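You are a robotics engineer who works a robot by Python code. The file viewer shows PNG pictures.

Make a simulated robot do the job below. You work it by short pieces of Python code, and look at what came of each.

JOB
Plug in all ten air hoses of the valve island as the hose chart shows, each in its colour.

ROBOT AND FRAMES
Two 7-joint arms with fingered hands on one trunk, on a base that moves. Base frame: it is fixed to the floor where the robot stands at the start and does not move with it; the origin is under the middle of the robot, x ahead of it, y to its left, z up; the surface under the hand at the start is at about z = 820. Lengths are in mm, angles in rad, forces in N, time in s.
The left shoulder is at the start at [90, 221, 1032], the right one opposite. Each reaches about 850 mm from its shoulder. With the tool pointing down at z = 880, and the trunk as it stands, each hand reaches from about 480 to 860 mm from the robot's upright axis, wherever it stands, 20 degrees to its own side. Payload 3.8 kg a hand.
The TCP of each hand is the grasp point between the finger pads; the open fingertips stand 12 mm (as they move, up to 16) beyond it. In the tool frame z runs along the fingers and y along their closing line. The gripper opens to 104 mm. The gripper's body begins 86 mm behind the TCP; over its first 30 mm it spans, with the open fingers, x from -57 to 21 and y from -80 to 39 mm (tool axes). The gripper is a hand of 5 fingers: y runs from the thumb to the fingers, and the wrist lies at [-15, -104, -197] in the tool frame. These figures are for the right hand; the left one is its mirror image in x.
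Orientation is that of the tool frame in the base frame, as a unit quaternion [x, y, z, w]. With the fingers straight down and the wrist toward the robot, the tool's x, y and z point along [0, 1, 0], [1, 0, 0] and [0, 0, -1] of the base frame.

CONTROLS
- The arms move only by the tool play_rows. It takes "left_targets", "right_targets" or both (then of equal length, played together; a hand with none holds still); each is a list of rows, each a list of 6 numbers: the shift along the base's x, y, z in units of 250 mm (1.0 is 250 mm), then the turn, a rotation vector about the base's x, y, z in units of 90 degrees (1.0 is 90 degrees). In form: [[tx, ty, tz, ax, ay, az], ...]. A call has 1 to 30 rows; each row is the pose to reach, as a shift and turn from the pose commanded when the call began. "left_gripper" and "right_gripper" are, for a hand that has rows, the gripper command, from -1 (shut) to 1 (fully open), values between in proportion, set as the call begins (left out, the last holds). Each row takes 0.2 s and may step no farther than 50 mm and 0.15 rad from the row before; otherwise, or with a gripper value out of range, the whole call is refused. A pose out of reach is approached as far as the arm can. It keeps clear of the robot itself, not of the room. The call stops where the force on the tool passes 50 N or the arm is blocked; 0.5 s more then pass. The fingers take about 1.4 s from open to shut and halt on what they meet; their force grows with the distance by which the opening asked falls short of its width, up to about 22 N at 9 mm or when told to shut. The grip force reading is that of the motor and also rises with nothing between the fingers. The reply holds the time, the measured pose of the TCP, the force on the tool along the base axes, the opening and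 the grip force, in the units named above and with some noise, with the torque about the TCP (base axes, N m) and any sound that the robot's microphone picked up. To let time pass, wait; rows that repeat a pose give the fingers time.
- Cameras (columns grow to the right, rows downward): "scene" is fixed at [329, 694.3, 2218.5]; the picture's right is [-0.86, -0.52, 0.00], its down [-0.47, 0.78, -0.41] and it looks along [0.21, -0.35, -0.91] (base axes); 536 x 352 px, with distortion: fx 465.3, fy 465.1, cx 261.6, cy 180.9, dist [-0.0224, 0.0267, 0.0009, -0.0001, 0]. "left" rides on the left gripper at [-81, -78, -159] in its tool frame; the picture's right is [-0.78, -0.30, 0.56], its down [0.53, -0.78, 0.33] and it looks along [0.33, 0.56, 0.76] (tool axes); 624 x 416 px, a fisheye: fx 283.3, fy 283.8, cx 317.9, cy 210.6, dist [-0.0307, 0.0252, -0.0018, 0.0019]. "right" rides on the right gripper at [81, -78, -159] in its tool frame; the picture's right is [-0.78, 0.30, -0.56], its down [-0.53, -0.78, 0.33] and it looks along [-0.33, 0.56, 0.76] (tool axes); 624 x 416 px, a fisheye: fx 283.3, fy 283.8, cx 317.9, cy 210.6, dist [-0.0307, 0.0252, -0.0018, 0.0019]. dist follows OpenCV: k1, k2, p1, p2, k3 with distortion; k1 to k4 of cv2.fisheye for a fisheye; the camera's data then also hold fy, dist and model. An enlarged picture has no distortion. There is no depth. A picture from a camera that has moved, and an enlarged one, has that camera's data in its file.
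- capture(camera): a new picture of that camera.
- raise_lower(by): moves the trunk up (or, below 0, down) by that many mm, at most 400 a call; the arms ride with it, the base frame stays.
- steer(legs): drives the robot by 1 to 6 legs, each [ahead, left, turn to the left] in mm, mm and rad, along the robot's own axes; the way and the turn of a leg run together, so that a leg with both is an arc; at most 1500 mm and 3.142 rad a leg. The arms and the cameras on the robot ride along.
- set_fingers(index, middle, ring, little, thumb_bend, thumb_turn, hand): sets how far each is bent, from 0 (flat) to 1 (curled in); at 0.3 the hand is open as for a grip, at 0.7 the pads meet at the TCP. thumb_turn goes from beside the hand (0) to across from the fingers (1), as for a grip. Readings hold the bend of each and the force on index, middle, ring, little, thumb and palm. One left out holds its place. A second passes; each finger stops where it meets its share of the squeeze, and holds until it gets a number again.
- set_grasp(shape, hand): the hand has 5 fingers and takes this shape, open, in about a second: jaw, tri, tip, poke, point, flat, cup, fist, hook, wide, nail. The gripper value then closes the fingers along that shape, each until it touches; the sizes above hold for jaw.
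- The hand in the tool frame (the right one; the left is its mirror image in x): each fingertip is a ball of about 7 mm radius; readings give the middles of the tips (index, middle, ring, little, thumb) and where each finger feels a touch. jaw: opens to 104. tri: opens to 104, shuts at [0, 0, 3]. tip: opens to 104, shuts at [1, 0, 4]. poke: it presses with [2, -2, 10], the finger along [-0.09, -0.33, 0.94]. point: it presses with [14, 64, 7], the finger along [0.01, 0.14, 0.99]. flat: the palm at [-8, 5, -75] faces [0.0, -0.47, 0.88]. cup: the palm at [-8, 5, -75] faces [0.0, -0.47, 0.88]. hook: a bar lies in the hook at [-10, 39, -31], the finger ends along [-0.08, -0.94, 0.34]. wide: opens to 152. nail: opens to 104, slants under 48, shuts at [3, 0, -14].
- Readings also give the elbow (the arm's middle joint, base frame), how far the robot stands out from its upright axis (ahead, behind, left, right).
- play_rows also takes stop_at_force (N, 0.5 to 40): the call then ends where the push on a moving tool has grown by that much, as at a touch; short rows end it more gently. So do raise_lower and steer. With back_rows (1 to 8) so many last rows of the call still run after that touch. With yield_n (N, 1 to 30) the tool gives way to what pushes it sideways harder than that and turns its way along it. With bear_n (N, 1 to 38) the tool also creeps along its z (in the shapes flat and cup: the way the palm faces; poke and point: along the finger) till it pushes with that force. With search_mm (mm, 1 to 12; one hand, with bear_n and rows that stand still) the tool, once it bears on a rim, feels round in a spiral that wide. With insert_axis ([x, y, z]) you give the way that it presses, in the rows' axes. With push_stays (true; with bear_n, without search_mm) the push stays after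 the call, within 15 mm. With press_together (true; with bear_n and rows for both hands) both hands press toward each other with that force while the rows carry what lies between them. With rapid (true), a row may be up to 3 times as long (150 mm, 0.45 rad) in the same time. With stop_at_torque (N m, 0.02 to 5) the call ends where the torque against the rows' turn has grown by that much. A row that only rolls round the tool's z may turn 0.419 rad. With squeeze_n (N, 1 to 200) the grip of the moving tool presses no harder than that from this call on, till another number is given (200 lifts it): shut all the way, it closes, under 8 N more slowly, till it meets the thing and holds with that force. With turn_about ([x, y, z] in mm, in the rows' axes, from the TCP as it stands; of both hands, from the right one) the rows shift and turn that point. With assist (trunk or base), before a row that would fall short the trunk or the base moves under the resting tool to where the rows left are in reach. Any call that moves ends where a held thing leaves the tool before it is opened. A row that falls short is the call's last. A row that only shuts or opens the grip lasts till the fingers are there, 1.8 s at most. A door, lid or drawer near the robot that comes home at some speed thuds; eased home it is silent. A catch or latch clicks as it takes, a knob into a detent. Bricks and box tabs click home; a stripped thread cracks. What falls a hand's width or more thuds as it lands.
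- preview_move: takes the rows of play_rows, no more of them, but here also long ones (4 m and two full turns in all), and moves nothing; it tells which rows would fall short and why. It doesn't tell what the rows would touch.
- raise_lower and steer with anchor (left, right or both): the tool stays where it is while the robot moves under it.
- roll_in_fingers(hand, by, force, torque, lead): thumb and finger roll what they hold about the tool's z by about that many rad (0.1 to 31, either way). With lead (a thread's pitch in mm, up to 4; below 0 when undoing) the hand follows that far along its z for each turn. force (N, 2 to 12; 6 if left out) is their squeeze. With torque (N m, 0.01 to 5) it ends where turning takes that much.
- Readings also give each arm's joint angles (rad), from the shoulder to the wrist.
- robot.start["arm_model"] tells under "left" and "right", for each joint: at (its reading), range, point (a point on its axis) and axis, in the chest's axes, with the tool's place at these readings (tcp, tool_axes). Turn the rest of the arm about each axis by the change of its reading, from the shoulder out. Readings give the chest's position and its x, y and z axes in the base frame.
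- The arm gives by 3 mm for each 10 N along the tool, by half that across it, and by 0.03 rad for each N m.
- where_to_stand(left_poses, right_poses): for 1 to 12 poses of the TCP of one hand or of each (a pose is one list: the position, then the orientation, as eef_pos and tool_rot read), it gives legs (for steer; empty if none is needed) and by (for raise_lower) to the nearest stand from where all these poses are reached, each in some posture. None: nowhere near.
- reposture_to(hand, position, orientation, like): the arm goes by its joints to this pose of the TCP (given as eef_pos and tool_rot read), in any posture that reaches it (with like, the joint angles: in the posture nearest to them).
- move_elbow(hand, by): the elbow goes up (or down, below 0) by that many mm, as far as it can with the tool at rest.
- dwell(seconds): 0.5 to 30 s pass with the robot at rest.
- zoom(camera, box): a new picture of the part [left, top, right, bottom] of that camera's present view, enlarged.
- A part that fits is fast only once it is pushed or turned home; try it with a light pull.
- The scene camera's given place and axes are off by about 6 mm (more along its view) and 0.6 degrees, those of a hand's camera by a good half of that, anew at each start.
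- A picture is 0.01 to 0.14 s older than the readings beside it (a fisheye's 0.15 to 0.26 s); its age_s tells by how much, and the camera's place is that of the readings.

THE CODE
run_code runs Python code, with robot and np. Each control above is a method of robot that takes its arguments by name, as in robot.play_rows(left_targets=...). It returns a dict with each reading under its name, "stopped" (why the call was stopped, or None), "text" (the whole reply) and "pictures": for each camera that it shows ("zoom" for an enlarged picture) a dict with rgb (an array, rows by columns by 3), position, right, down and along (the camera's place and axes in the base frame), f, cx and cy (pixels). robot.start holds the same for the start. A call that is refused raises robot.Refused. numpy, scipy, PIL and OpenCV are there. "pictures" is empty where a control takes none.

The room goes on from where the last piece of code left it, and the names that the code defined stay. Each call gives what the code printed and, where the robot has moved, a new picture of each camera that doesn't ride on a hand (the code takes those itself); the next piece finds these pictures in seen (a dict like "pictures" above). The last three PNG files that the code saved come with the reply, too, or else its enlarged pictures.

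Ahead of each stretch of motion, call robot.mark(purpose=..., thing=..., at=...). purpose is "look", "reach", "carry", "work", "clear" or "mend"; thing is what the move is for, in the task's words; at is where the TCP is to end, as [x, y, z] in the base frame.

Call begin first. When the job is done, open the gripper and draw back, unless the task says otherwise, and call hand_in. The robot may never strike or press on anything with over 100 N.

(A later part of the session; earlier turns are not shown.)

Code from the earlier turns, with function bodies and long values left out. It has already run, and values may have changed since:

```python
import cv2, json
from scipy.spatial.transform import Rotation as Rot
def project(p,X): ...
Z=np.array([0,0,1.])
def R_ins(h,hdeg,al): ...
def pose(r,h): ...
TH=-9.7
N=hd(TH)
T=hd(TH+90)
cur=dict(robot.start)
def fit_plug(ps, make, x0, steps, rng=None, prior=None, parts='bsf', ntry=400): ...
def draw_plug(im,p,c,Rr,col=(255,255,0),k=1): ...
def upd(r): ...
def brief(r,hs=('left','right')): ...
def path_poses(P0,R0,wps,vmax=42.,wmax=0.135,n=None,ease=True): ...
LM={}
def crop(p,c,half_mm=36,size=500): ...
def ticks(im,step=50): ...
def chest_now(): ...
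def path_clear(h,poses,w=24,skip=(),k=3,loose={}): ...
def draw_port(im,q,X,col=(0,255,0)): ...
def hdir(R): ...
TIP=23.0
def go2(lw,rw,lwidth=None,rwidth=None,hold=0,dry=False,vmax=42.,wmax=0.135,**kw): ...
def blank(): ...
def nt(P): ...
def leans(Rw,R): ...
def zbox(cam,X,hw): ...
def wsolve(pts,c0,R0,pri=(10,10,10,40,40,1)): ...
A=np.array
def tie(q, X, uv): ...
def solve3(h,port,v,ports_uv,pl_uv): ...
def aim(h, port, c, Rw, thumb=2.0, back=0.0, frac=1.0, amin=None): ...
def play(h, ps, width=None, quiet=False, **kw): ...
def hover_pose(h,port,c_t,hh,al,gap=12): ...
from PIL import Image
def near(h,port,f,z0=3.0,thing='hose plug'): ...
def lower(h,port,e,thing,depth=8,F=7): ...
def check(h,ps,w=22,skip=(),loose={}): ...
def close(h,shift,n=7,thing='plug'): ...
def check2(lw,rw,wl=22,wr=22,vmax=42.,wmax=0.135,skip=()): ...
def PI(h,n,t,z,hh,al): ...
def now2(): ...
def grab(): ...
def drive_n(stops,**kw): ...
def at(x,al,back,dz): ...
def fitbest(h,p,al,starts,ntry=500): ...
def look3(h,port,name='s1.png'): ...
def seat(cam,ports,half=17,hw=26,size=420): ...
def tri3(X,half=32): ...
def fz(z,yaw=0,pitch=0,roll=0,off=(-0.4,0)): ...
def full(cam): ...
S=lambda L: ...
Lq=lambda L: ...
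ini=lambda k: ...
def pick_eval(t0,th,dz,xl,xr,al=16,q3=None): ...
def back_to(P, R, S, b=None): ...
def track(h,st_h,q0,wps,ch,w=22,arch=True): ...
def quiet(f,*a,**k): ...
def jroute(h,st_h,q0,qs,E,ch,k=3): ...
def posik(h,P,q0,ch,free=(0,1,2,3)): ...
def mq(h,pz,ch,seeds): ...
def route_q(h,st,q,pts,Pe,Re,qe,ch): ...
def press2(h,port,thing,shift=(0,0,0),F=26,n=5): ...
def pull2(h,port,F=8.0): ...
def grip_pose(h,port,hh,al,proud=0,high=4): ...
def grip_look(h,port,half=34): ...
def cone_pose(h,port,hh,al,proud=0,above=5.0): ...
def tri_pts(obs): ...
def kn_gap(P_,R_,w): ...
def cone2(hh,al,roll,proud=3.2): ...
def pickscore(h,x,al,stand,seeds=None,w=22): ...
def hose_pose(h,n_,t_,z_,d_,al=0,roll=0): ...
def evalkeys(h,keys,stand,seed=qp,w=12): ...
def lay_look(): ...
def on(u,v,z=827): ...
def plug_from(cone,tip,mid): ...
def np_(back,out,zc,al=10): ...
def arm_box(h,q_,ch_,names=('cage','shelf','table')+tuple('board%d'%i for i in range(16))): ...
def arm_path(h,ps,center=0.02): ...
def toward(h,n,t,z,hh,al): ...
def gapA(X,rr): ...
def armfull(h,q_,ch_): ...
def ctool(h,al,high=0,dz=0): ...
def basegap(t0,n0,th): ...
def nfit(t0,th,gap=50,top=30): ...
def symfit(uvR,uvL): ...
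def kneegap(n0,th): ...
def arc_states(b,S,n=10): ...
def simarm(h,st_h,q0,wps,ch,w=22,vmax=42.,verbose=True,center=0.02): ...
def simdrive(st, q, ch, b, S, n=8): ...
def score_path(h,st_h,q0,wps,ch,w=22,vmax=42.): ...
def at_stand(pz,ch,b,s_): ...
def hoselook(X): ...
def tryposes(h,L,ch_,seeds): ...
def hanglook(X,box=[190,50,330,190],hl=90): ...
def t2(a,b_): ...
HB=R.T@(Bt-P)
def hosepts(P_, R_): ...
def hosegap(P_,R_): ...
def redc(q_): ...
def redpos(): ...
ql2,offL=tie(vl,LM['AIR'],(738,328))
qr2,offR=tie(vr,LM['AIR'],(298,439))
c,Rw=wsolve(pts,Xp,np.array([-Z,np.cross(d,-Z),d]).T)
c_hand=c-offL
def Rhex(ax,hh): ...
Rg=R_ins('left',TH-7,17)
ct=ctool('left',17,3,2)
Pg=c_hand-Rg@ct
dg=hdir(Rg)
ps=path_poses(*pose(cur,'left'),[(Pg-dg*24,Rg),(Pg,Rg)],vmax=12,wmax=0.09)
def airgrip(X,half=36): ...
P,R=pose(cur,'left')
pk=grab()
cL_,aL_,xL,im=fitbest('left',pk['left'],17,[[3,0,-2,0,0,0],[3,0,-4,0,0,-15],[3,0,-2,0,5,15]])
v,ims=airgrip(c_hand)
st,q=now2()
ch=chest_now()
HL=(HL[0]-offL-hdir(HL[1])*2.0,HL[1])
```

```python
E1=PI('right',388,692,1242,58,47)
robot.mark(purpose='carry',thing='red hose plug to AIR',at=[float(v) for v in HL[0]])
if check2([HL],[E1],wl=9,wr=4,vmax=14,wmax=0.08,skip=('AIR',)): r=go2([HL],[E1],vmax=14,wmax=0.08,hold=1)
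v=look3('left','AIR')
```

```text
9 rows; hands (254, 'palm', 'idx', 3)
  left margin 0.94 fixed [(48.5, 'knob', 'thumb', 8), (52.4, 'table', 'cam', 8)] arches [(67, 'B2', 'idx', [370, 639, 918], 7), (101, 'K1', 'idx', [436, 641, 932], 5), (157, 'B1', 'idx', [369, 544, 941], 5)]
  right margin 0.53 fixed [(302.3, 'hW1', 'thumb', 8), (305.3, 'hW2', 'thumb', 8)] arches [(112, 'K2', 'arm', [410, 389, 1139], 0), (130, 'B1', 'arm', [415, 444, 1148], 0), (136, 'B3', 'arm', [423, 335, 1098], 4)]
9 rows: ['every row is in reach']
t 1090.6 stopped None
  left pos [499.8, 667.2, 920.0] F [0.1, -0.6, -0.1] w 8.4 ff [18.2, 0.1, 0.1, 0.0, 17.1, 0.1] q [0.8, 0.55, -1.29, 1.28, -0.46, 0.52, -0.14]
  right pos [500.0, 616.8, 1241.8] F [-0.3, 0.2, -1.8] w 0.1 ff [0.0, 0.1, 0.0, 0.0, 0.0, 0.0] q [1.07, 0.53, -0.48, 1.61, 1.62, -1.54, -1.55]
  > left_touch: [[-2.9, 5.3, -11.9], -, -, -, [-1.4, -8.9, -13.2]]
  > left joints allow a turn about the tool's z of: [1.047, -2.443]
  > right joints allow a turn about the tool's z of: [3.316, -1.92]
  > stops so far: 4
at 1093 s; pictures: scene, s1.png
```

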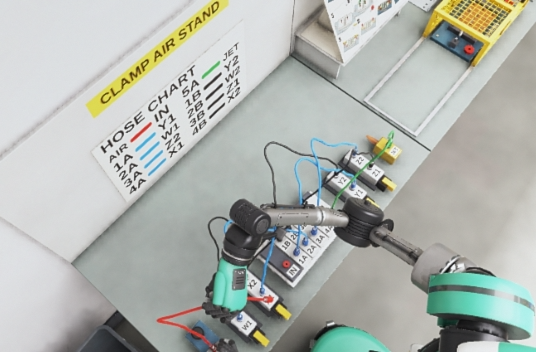

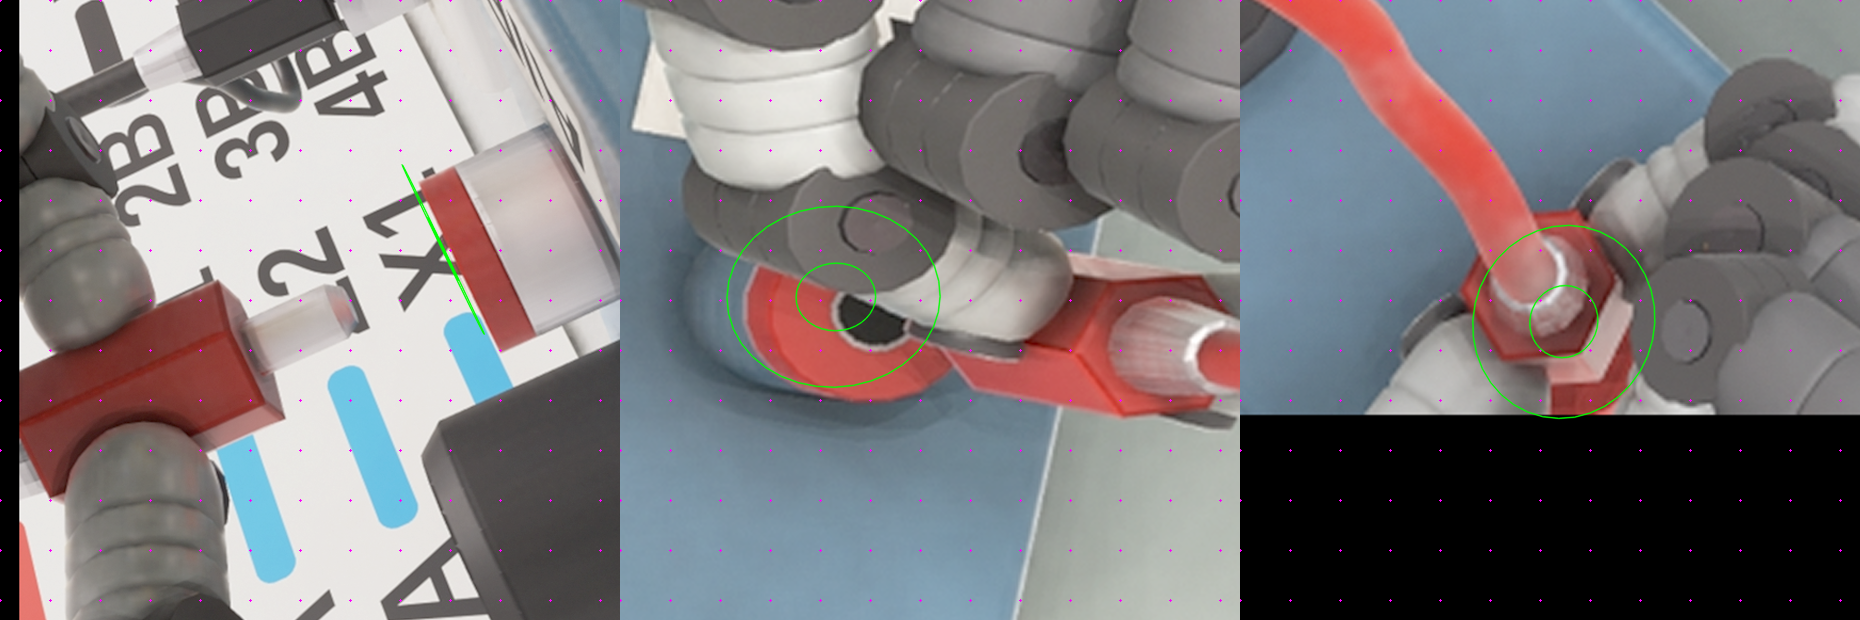

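```python
pu=[(461,268),(252,313),None]
c,Rw=solve3('left','AIR',v,pu,[[(349,306),(252,349),None,None],[None,(394,314),(543,341),(602,358)],[None,None,(301,283),None]])
P,R=pose(cur,'left'); print('axis tool',(R.T@Rw[:,0]).round(3),'c tool',(R.T@(c-P)).round(1))
ims=[]
for q_,uv in zip(v,pu):
    q2=tie(q_,LM['AIR'],uv)[0] if uv else q_; im=(255*(q_['rgb']/255.)**0.65).astype(np.uint8); draw_plug(im,q2,c,Rhex(Rw[:,0],1)); draw_port(im,q2,LM['AIR']); ims.append(im)
Image.fromarray(np.hstack(ims)).save('s1.png')
```

```text
res [ 0.1 -0.2  0.  -0.2  0.5 -0.1 -0.7  0.6  0.6 -0.9 -0.4 -0.5]
cam shifts [array([-1.8, -1.9,  0.8]), array([-1.6, -2.4, -1.5]), array([0., 0., 0.])]
lean fwd,left [2.4, -2.2] tip-port d,left,z [-2.4 -0.3 11.8]
axis tool [-0.974 -0.036  0.225] c tool [ -4.6   0.9 -10.5]
at 1093 s; pictures: s1.png
```

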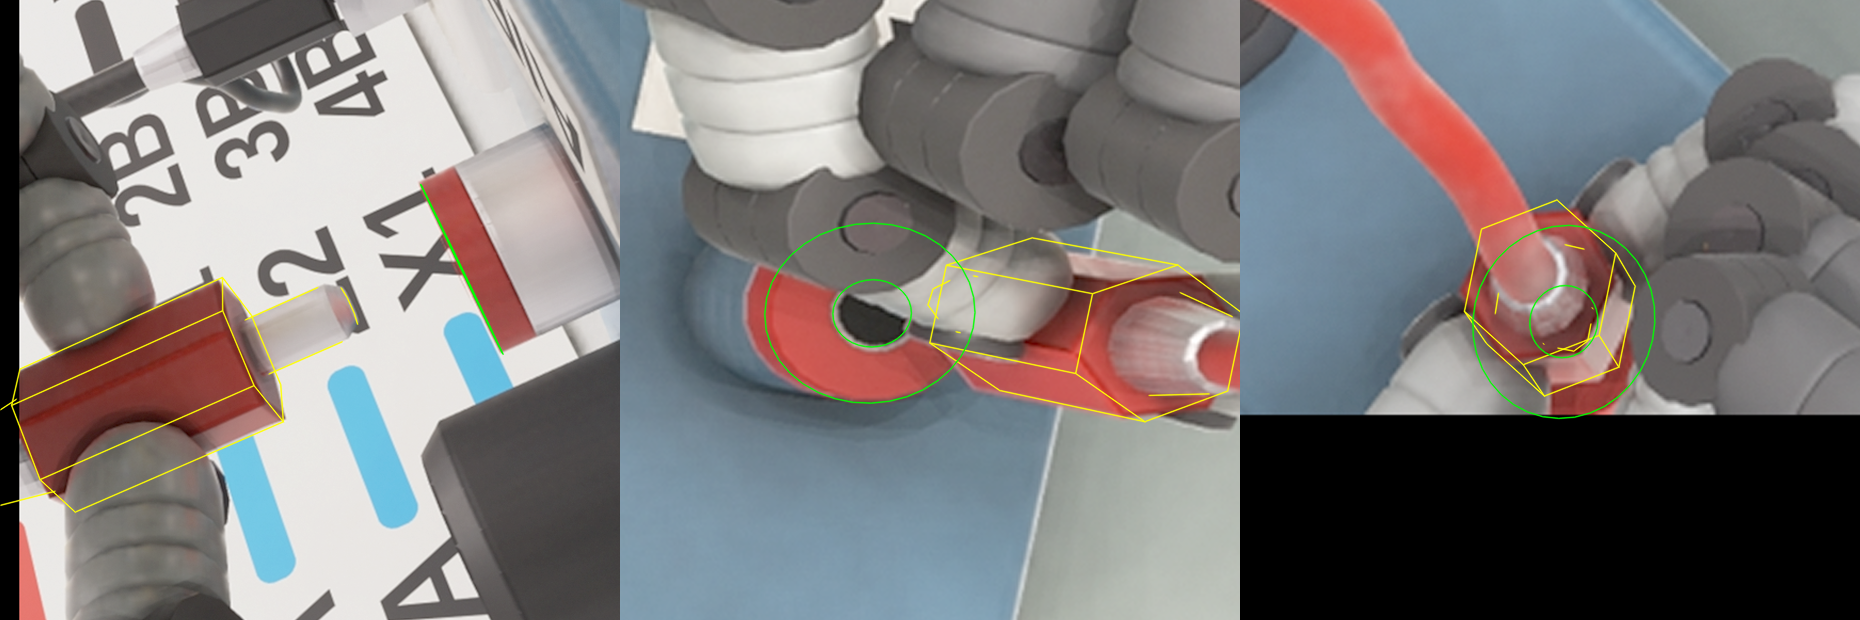

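```python
qs3=[tie(q_,LM['AIR'],uv)[0] if uv else q_ for q_,uv in zip(v,pu)]
R0=Rhex(Rw[:,0],-19); c0=c.copy()
mk=lambda x:(c0+x[:3],Rot.from_rotvec(np.radians(x[3:])).as_matrix()@R0)
x,s=fit_plug(qs3[:2],mk,np.zeros(6),[.4,.4,.3,1,1,2],rng=(1.5,1.5,1,3,3,8),prior=lambda x:0.004*((x/A([1.5,1.5,1,3,3,10]))**2).sum(),ntry=900)
c2_,R2_=mk(x); print(x.round(1),s); d=hdir(R); lft=np.cross(Z,d); tp=c2_+TIP*R2_[:,0]-LM['AIR']; print(leans(R2_,R),A([tp@d,tp@lft,tp[2]]).round(1))
ims=[]
for q_,q2 in zip(v,qs3):
    im=(255*(q_['rgb']/255.)**0.65).astype(np.uint8); draw_plug(im,q2,c2_,R2_); ims.append(im)
Image.fromarray(np.hstack(ims)).save('s1.png')
```

```text
[ 0.2  0.2 -0.2 -0.5  0.7  1.7] 0.3028776210109573
(np.float64(3.0), np.float64(-1.4)) [-2.5 -0.4 11.6]
at 1093 s; pictures: s1.png
```

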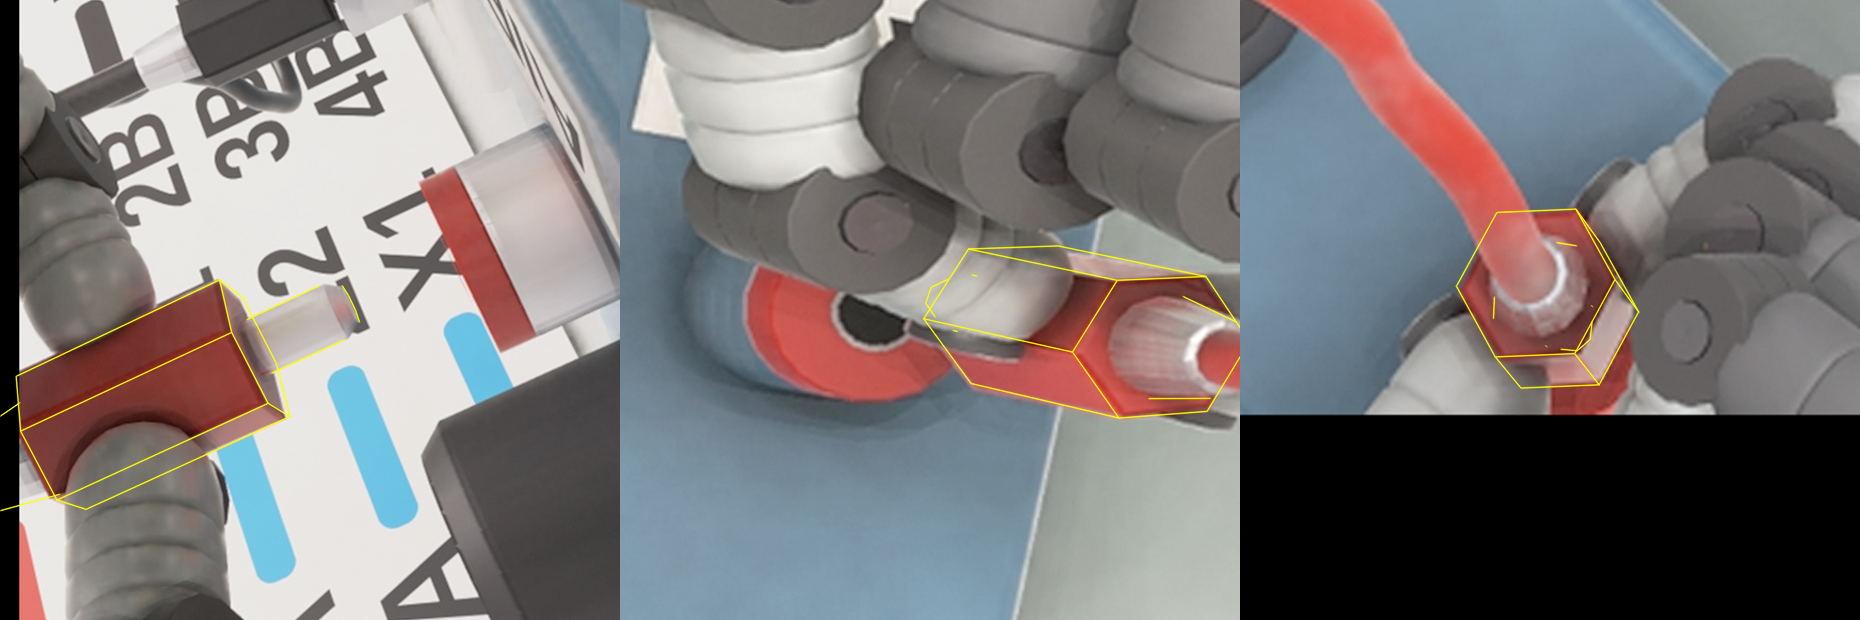

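```python
f=aim('left','AIR',c2_,R2_,thumb=1,back=0.5)
r=near('left','AIR',f,thing='red hose plug')
X=LM['AIR']+[0,0,12]; v=[crop(zbox('left',X,45),X,27,850),crop(zbox('right',X,28),X,27,850)]
Image.fromarray(np.hstack([ticks((255*(q_['rgb']/255.)**0.65).astype(np.uint8)) for q_ in v])).save('s1.png')
```

```text
clear [(21.9, 'table', 'cam', 2), (38.9, 'knob', 'thumb', 2), (44.8, 'W', 'idx', 2)]
t 1094.0 stopped None
  left pos [500.8, 668.3, 912.2] F [-0.8, -1.1, 0.5] w 7.2 ff [19.9, 0.0, 0.0, 0.0, 19.3, 0.0] q [0.72, 0.49, -1.2, 1.18, -0.41, 0.62, -0.26]
  > left_touch: [[-2.5, 4.7, -9.8], -, -, -, [-2.6, -8.4, -11.2]]
  > left joints allow a turn about the tool's z of: [1.047, -2.618]
  > stops so far: 4
at 1094 s; pictures: scene, s1.png
```

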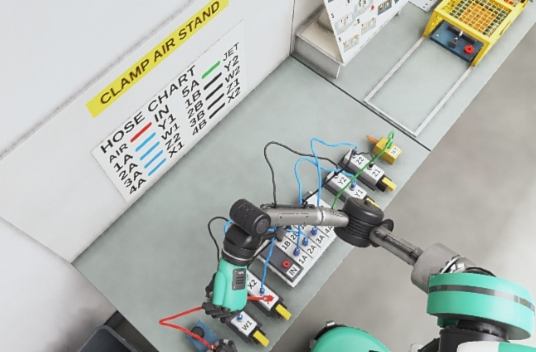

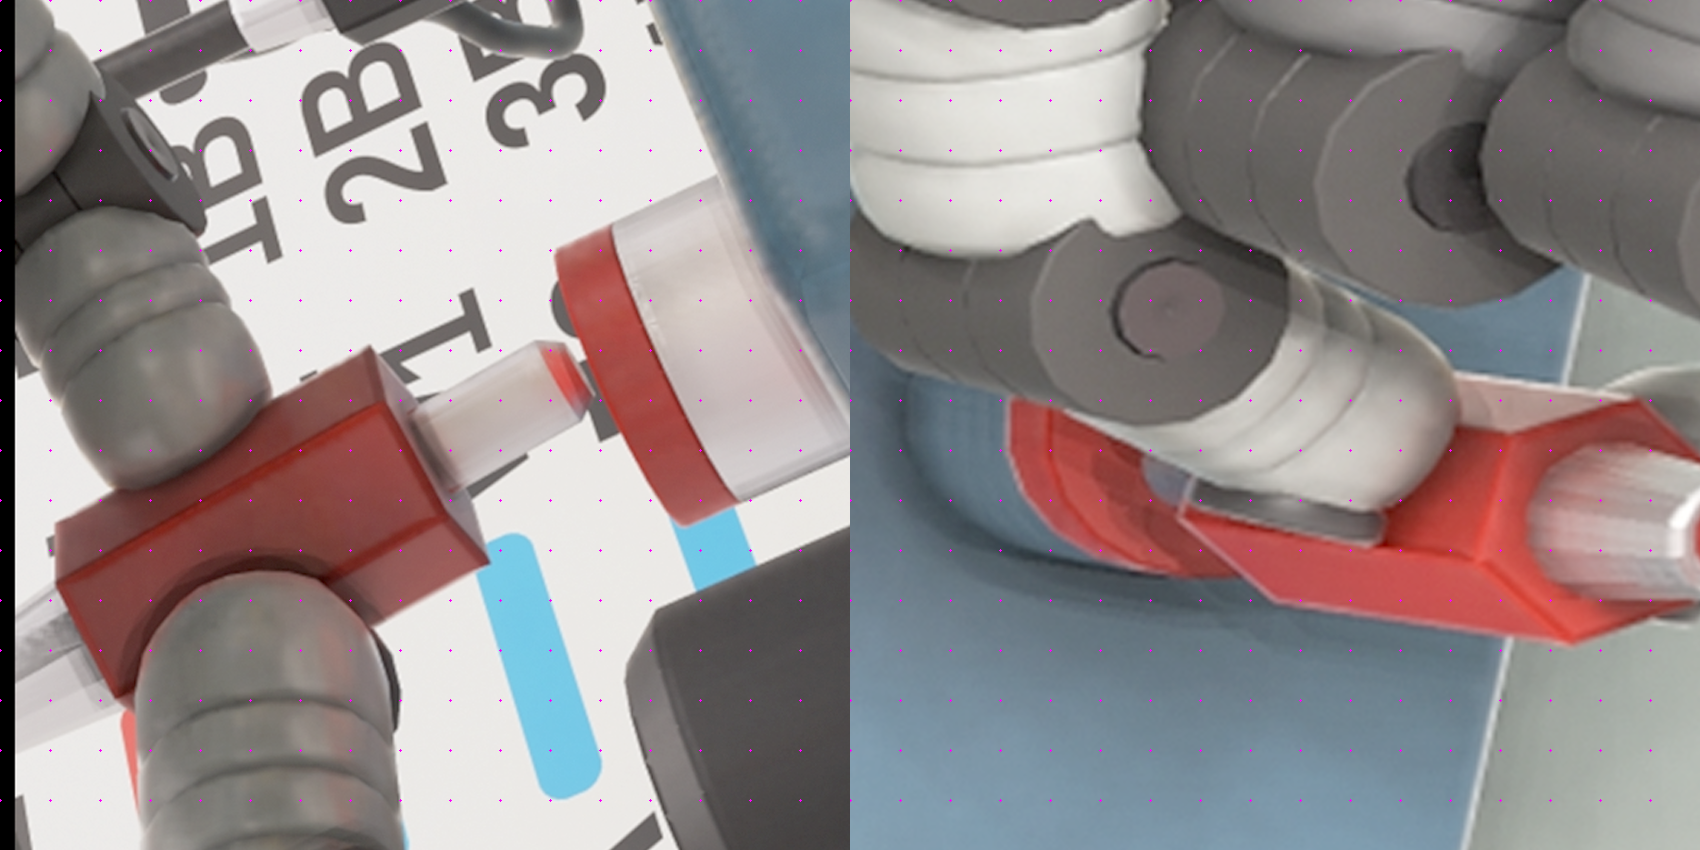

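```python
qa_=tie(v[0],LM['AIR'],(620,388.5))[0]; qb_=dict(v[1]); qb_['position']=v[1]['position']+A([-1.6,-2.4,-1.5])
P,R=pose(cur,'left'); d=hdir(R); lft=np.cross(Z,d)
pts=[(qa_,(TIP,0,0),A([580,374.])),(qa_,(12,0,0),A([430.5,454])),(qb_,(-12,0,0),A([757.5,521])),(qb_,(12,0,0),A([457,477.]))]
c,Rw=wsolve(pts,LM['AIR']+[0,0,26],np.array([-Z,np.cross(d,-Z),d]).T); tp=c+TIP*Rw[:,0]-LM['AIR']; print(leans(Rw,R),A([tp@d,tp@lft,tp[2]]).round(1))
R0=Rhex(Rw[:,0],-6); c0=c.copy()
x,s=fit_plug([qa_,qb_],mk,np.zeros(6),[.4,.4,.3,1,1,2],rng=(1,1,1,2,2,10),prior=lambda x:0.004*((x/A([1.5,1.5,1,3,3,15]))**2).sum(),ntry=900)
c2_,R2_=mk(x); print(x.round(1),s); tp=c2_+TIP*R2_[:,0]-LM['AIR']; print(leans(R2_,R),A([tp@d,tp@lft,tp[2]]).round(1))
ims=[]
for q2 in (qa_,qb_):
    im=(255*(q2['rgb']/255.)**0.65).astype(np.uint8); draw_plug(im,q2,c2_,R2_); draw_port(im,q2,LM['AIR']); ims.append(im)
Image.fromarray(np.hstack(ims)).save('s1.png')
```

```text
res [-0.4 -0.1  0.3  1.6 -0.1 -0.1 -0.8 -0.7]
(np.float64(-0.9), np.float64(6.9)) [ 2.2 -3.1  2.5]
[-0.2 -0.6  0.1  1.2  1.1 10.8] 0.3123652647079273
(np.float64(-0.7), np.float64(6.0)) [ 2.1 -3.3  2.5]
at 1094 s; pictures: s1.png
```

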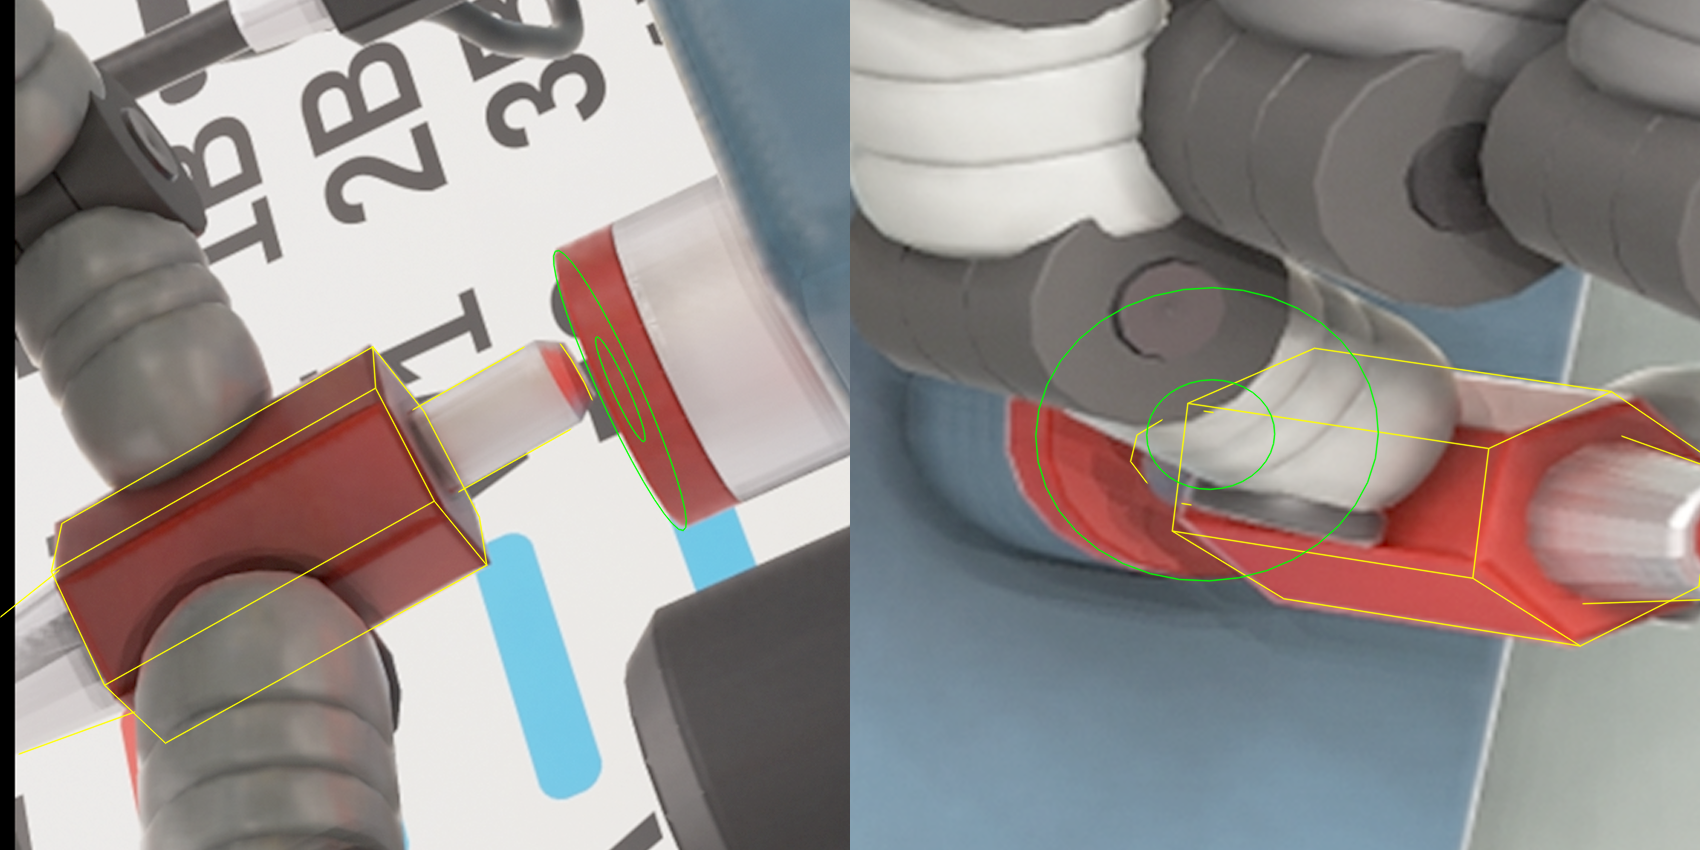

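```python
f=aim('left','AIR',c,Rw,thumb=2,back=0)
ps=path_poses(*pose(cur,'left'),[f(2.5)],vmax=3,wmax=0.05,ease=False); print(path_clear('left',ps+[f(-11)],w=22,skip=('AIR',)))
r=play('left',ps+[ps[-1]],stop_at_force=5)
def airtwo():
    X=LM['AIR']+[0,0,12]; v=[crop(zbox('left',X,45),X,27,850),crop(zbox('right',X,28),X,27,850)]; ims=[ticks((255*(q_['rgb']/255.)**0.65).astype(np.uint8)) for q_ in v]
    qb_=dict(v[1]); qb_['position']=v[1]['position']+A([-1.6,-2.4,-1.5]); draw_port(ims[1],qb_,LM['AIR'])
    Image.fromarray(np.hstack(ims)).save('s1.png'); return v,qb_
v,qb_=airtwo()
```

```text
[(29.1, 'table', 'cam', 2), (41.2, 'knob', 'thumb', 2), (44.1, 'W', 'idx', 2)]
t 1094.9 stopped None
  left pos [499.0, 671.2, 912.6] F [0.8, 0.4, -0.4] w 7.2 ff [20.0, 0.0, 0.0, 0.0, 19.5, 0.0] q [0.76, 0.53, -1.25, 1.25, -0.47, 0.54, -0.24]
  > left_touch: [[-2.5, 5.2, -9.6], -, -, -, [-2.8, -7.8, -11.3]]
  > left joints allow a turn about the tool's z of: [1.047, -2.618]
  > stops so far: 4
at 1095 s; pictures: scene, s1.png
```

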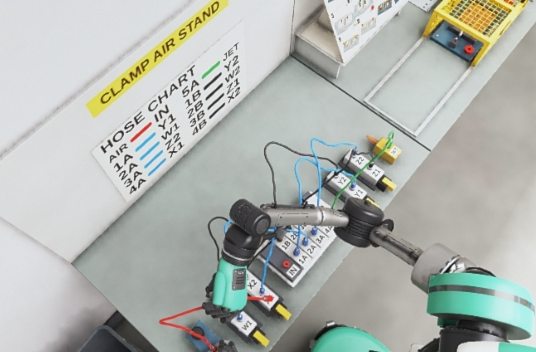

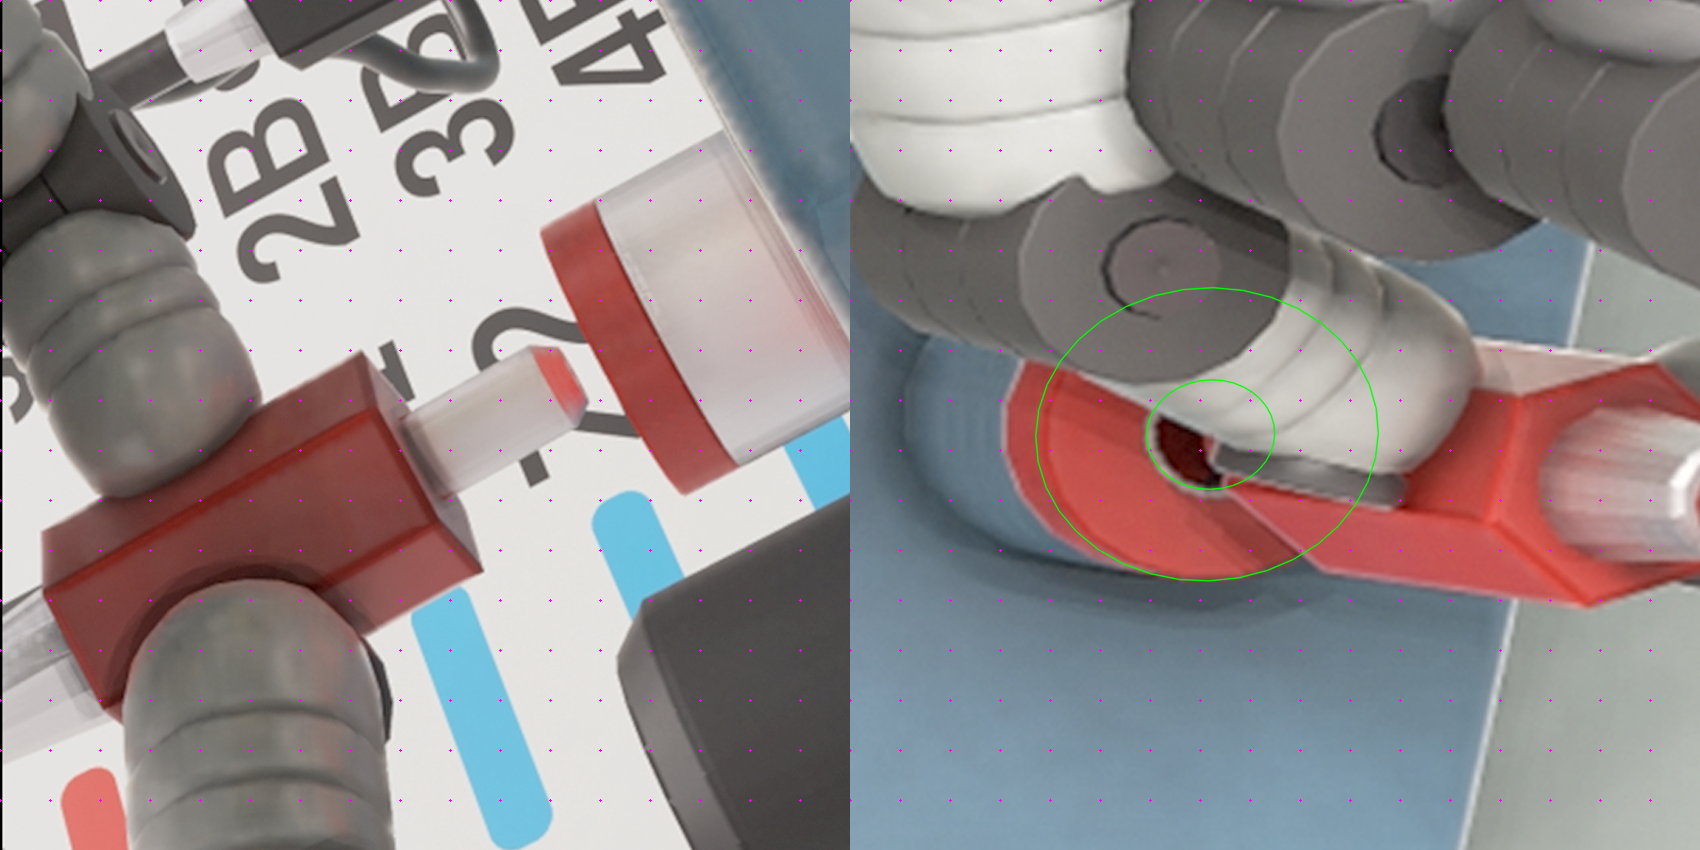

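```python
qa_=tie(v[0],LM['AIR'],(612.5,363.5))[0]; P,R=pose(cur,'left'); d=hdir(R); lft=np.cross(Z,d)
pts=[(qa_,(TIP,0,0),A([573,374.5])),(qa_,(12,0,0),A([422.5,461])),(qb_,(-12,0,0),A([772.5,484.5])),(qb_,(12,0,0),A([501,445.]))]
c,Rw=wsolve(pts,LM['AIR']+[0,0,26],np.array([-Z,np.cross(d,-Z),d]).T); e=c+TIP*Rw[:,0]-LM['AIR']; print(leans(Rw,R),A([e@d,e@lft,e[2]]).round(1))
assert np.hypot(e[0],e[1])<2
r=lower('left','AIR',e,'red hose plug')
v,qb_=airtwo()
```

```text
res [-0.2 -0.3  0.1  0.1 -0.1 -0.1  0.2  0.2]
(np.float64(-0.4), np.float64(2.3)) [-0.5 -0.5  2.5]
t 1096.0 stopped None
  left pos [500.0, 668.9, 904.3] F [-1.2, -1.0, 5.5] w 6.3 ff [22.5, 0.0, 0.0, 0.0, 19.7, 0.1] q [0.74, 0.5, -1.24, 1.21, -0.46, 0.56, -0.26]
  > left_touch: [[-2.5, 5.3, -11.0], -, -, -, [-1.0, -7.8, -10.9]]
  > left joints allow a turn about the tool's z of: [1.047, -2.618]
  > stops so far: 4
tip depth -5.8
at 1096 s; pictures: scene, s1.png
```

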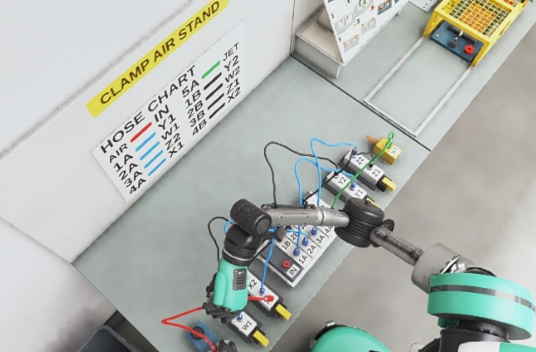

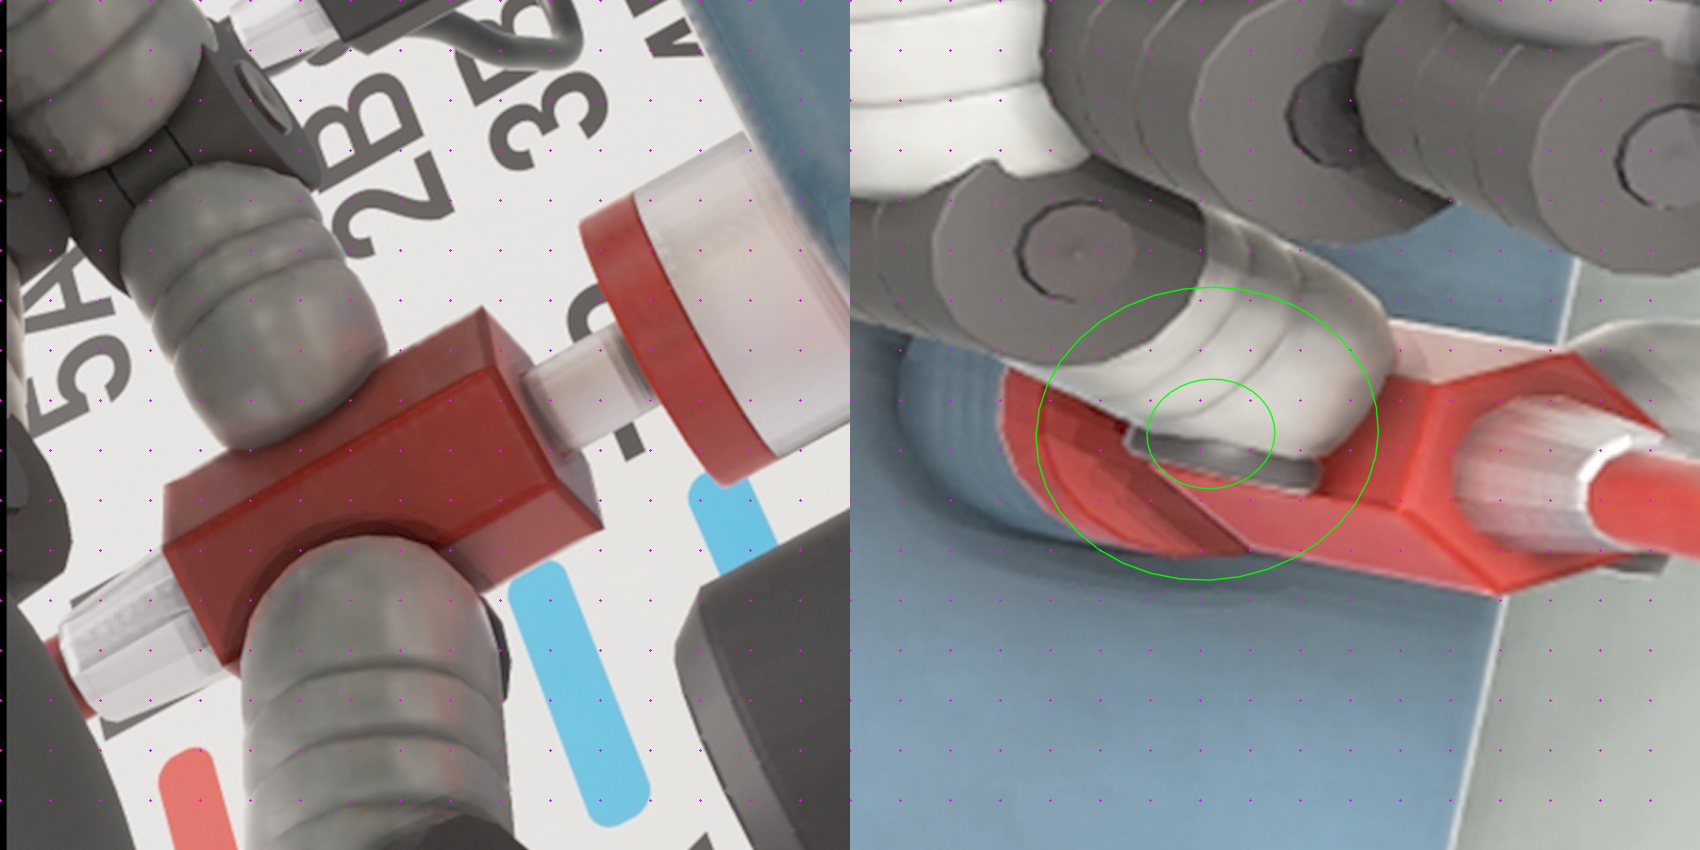

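```python
ok=press2('left','AIR','red hose plug'); print(ok)
v,qb_=airtwo()
```

```text
t 1097.4 stopped None
  left pos [499.2, 668.9, 892.9] F [-4.2, -0.2, 16.2] w 6.3 ff [24.1, 0.0, 0.0, 0.0, 23.3, 0.0] q [0.72, 0.48, -1.22, 1.16, -0.46, 0.59, -0.29]
  > left_mean force: [-2.62, -0.71, 14.38]
  > left_touch: [[-1.6, 5.6, -9.9], -, -, -, [3.0, -7.9, -11.2]]
  > right_mean force: [-0.23, -0.15, -0.86]
  > left joints allow a turn about the tool's z of: [1.047, -2.618]
  > heard: snap
  > stops so far: 4
t 1098.7 stopped None
  left pos [498.9, 670.1, 896.5] F [-1.1, -2.0, -0.2] w 6.4 ff [21.7, 0.1, 0.0, 0.1, 18.9, 0.0] q [0.73, 0.5, -1.23, 1.2, -0.46, 0.57, -0.27]
  > left_mean force: [-1.61, -2.17, -0.25]
  > left_touch: [[-2.3, 5.7, -9.8], -, -, -, [-0.1, -8.4, -10.1]]
  > right_mean force: [0.16, 0.1, -0.14]
  > left joints allow a turn about the tool's z of: [1.047, -2.618]
  > stops so far: 4
True
at 1099 s; pictures: scene, s1.png
```

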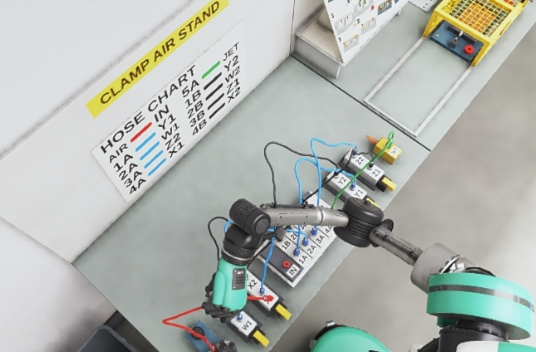

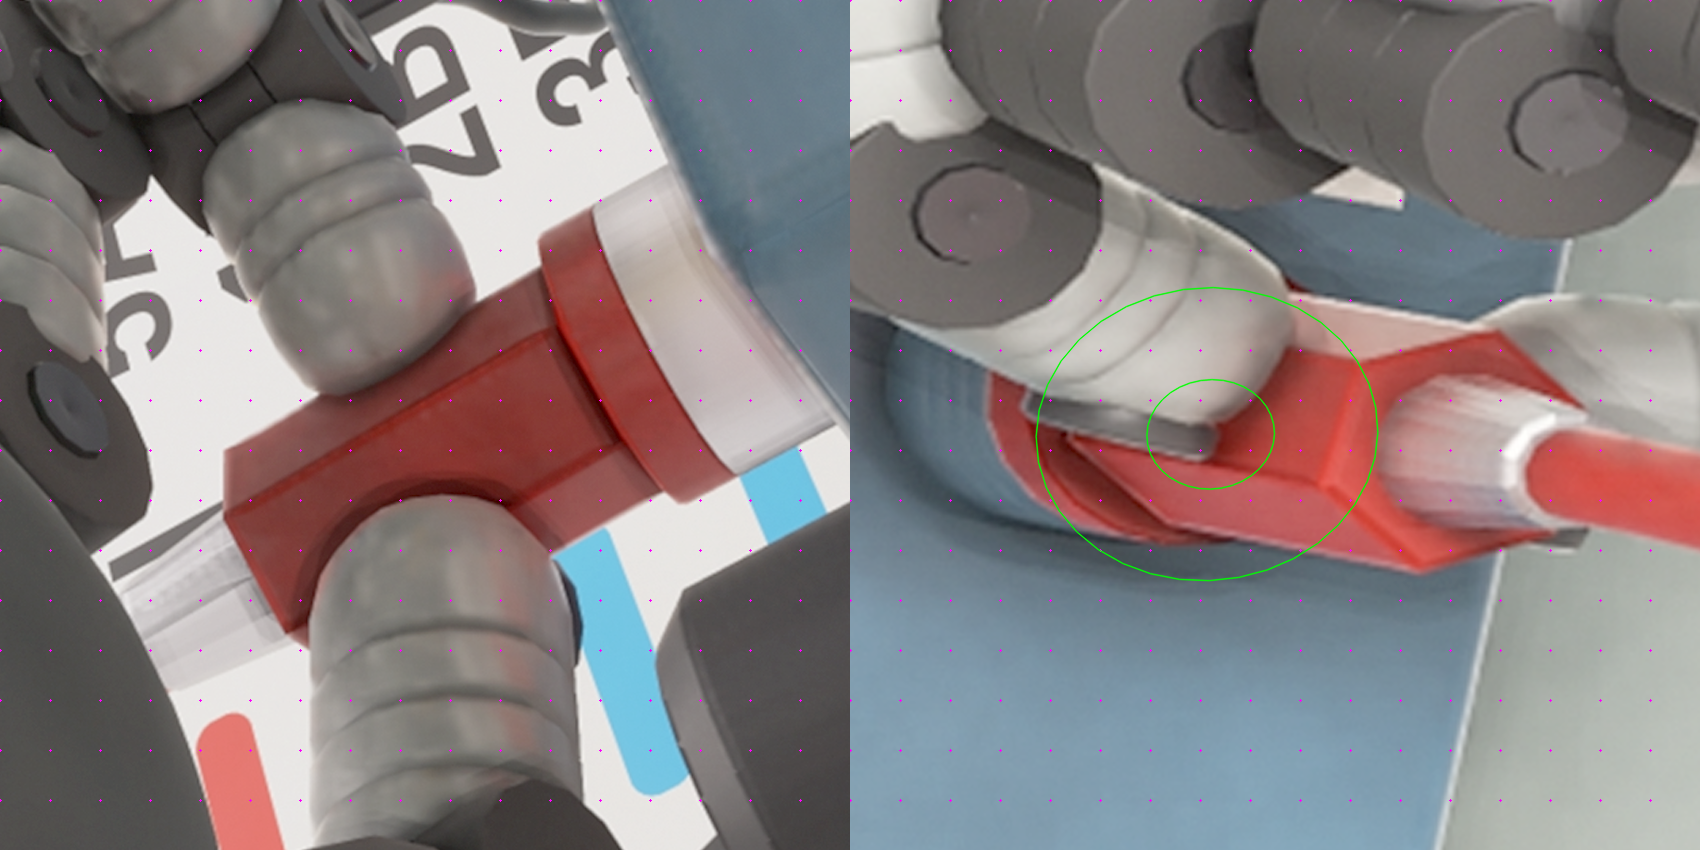

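```python
r=upd(robot.play_rows(left_targets=[[0,0,z/250,0,0,0] for z in (1.5,3,3.6,3.6,3.6)])); brief(r,['left'])
v,qb_=airtwo()
```

```text
t 1099.9 stopped None
  left pos [499.8, 671.2, 901.0] F [-2.4, -1.1, -4.3] w 6.5 ff [21.9, 0.0, 0.0, 0.1, 19.6, 0.1] q [0.74, 0.5, -1.23, 1.21, -0.46, 0.56, -0.27]
  > left_mean force: [-1.68, -1.75, -4.17]
  > left_touch: [[-3.5, 6.0, -9.9], -, -, -, [-1.0, -8.3, -10.1]]
  > right_mean force: [0.23, 0.21, -0.97]
  > left joints allow a turn about the tool's z of: [1.047, -2.618]
  > stops so far: 4
at 1100 s; pictures: scene, s1.png
```

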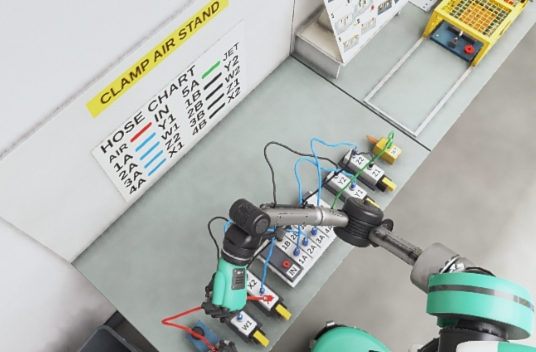

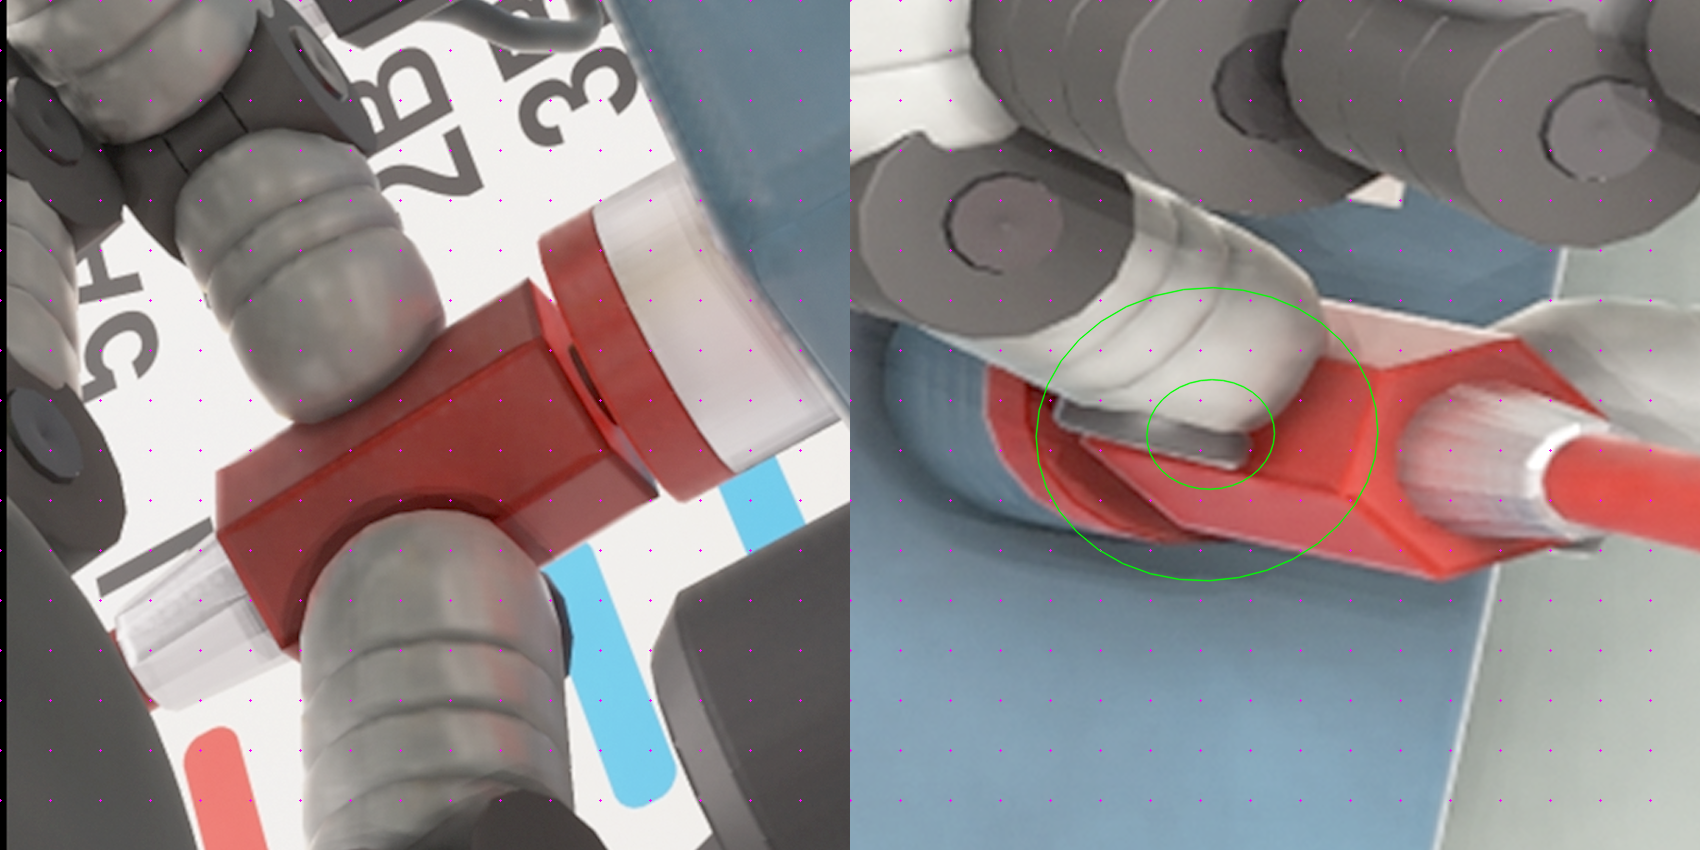

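```python
r=upd(robot.play_rows(left_targets=[[0,0,z/250,0,0,0] for z in (1.2,2.4,3,3,3)])); brief(r,['left'])
v,qb_=airtwo()
```

```text
t 1101.0 stopped None
  left pos [501.7, 669.3, 907.0] F [-0.5, 0.0, 2.1] w 6.5 ff [21.8, 0.0, 0.0, 0.0, 21.4, 0.1] q [0.75, 0.51, -1.24, 1.23, -0.47, 0.56, -0.25]
  > left_mean force: [-0.56, -0.57, 0.98]
  > left_touch: [[-0.4, 5.8, -9.3], -, -, -, [-2.0, -8.1, -10.4]]
  > right_mean force: [0.34, 0.36, -0.29]
  > left joints allow a turn about the tool's z of: [1.047, -2.618]
  > heard: pop
  > stops so far: 4
at 1101 s; pictures: scene, s1.png
```

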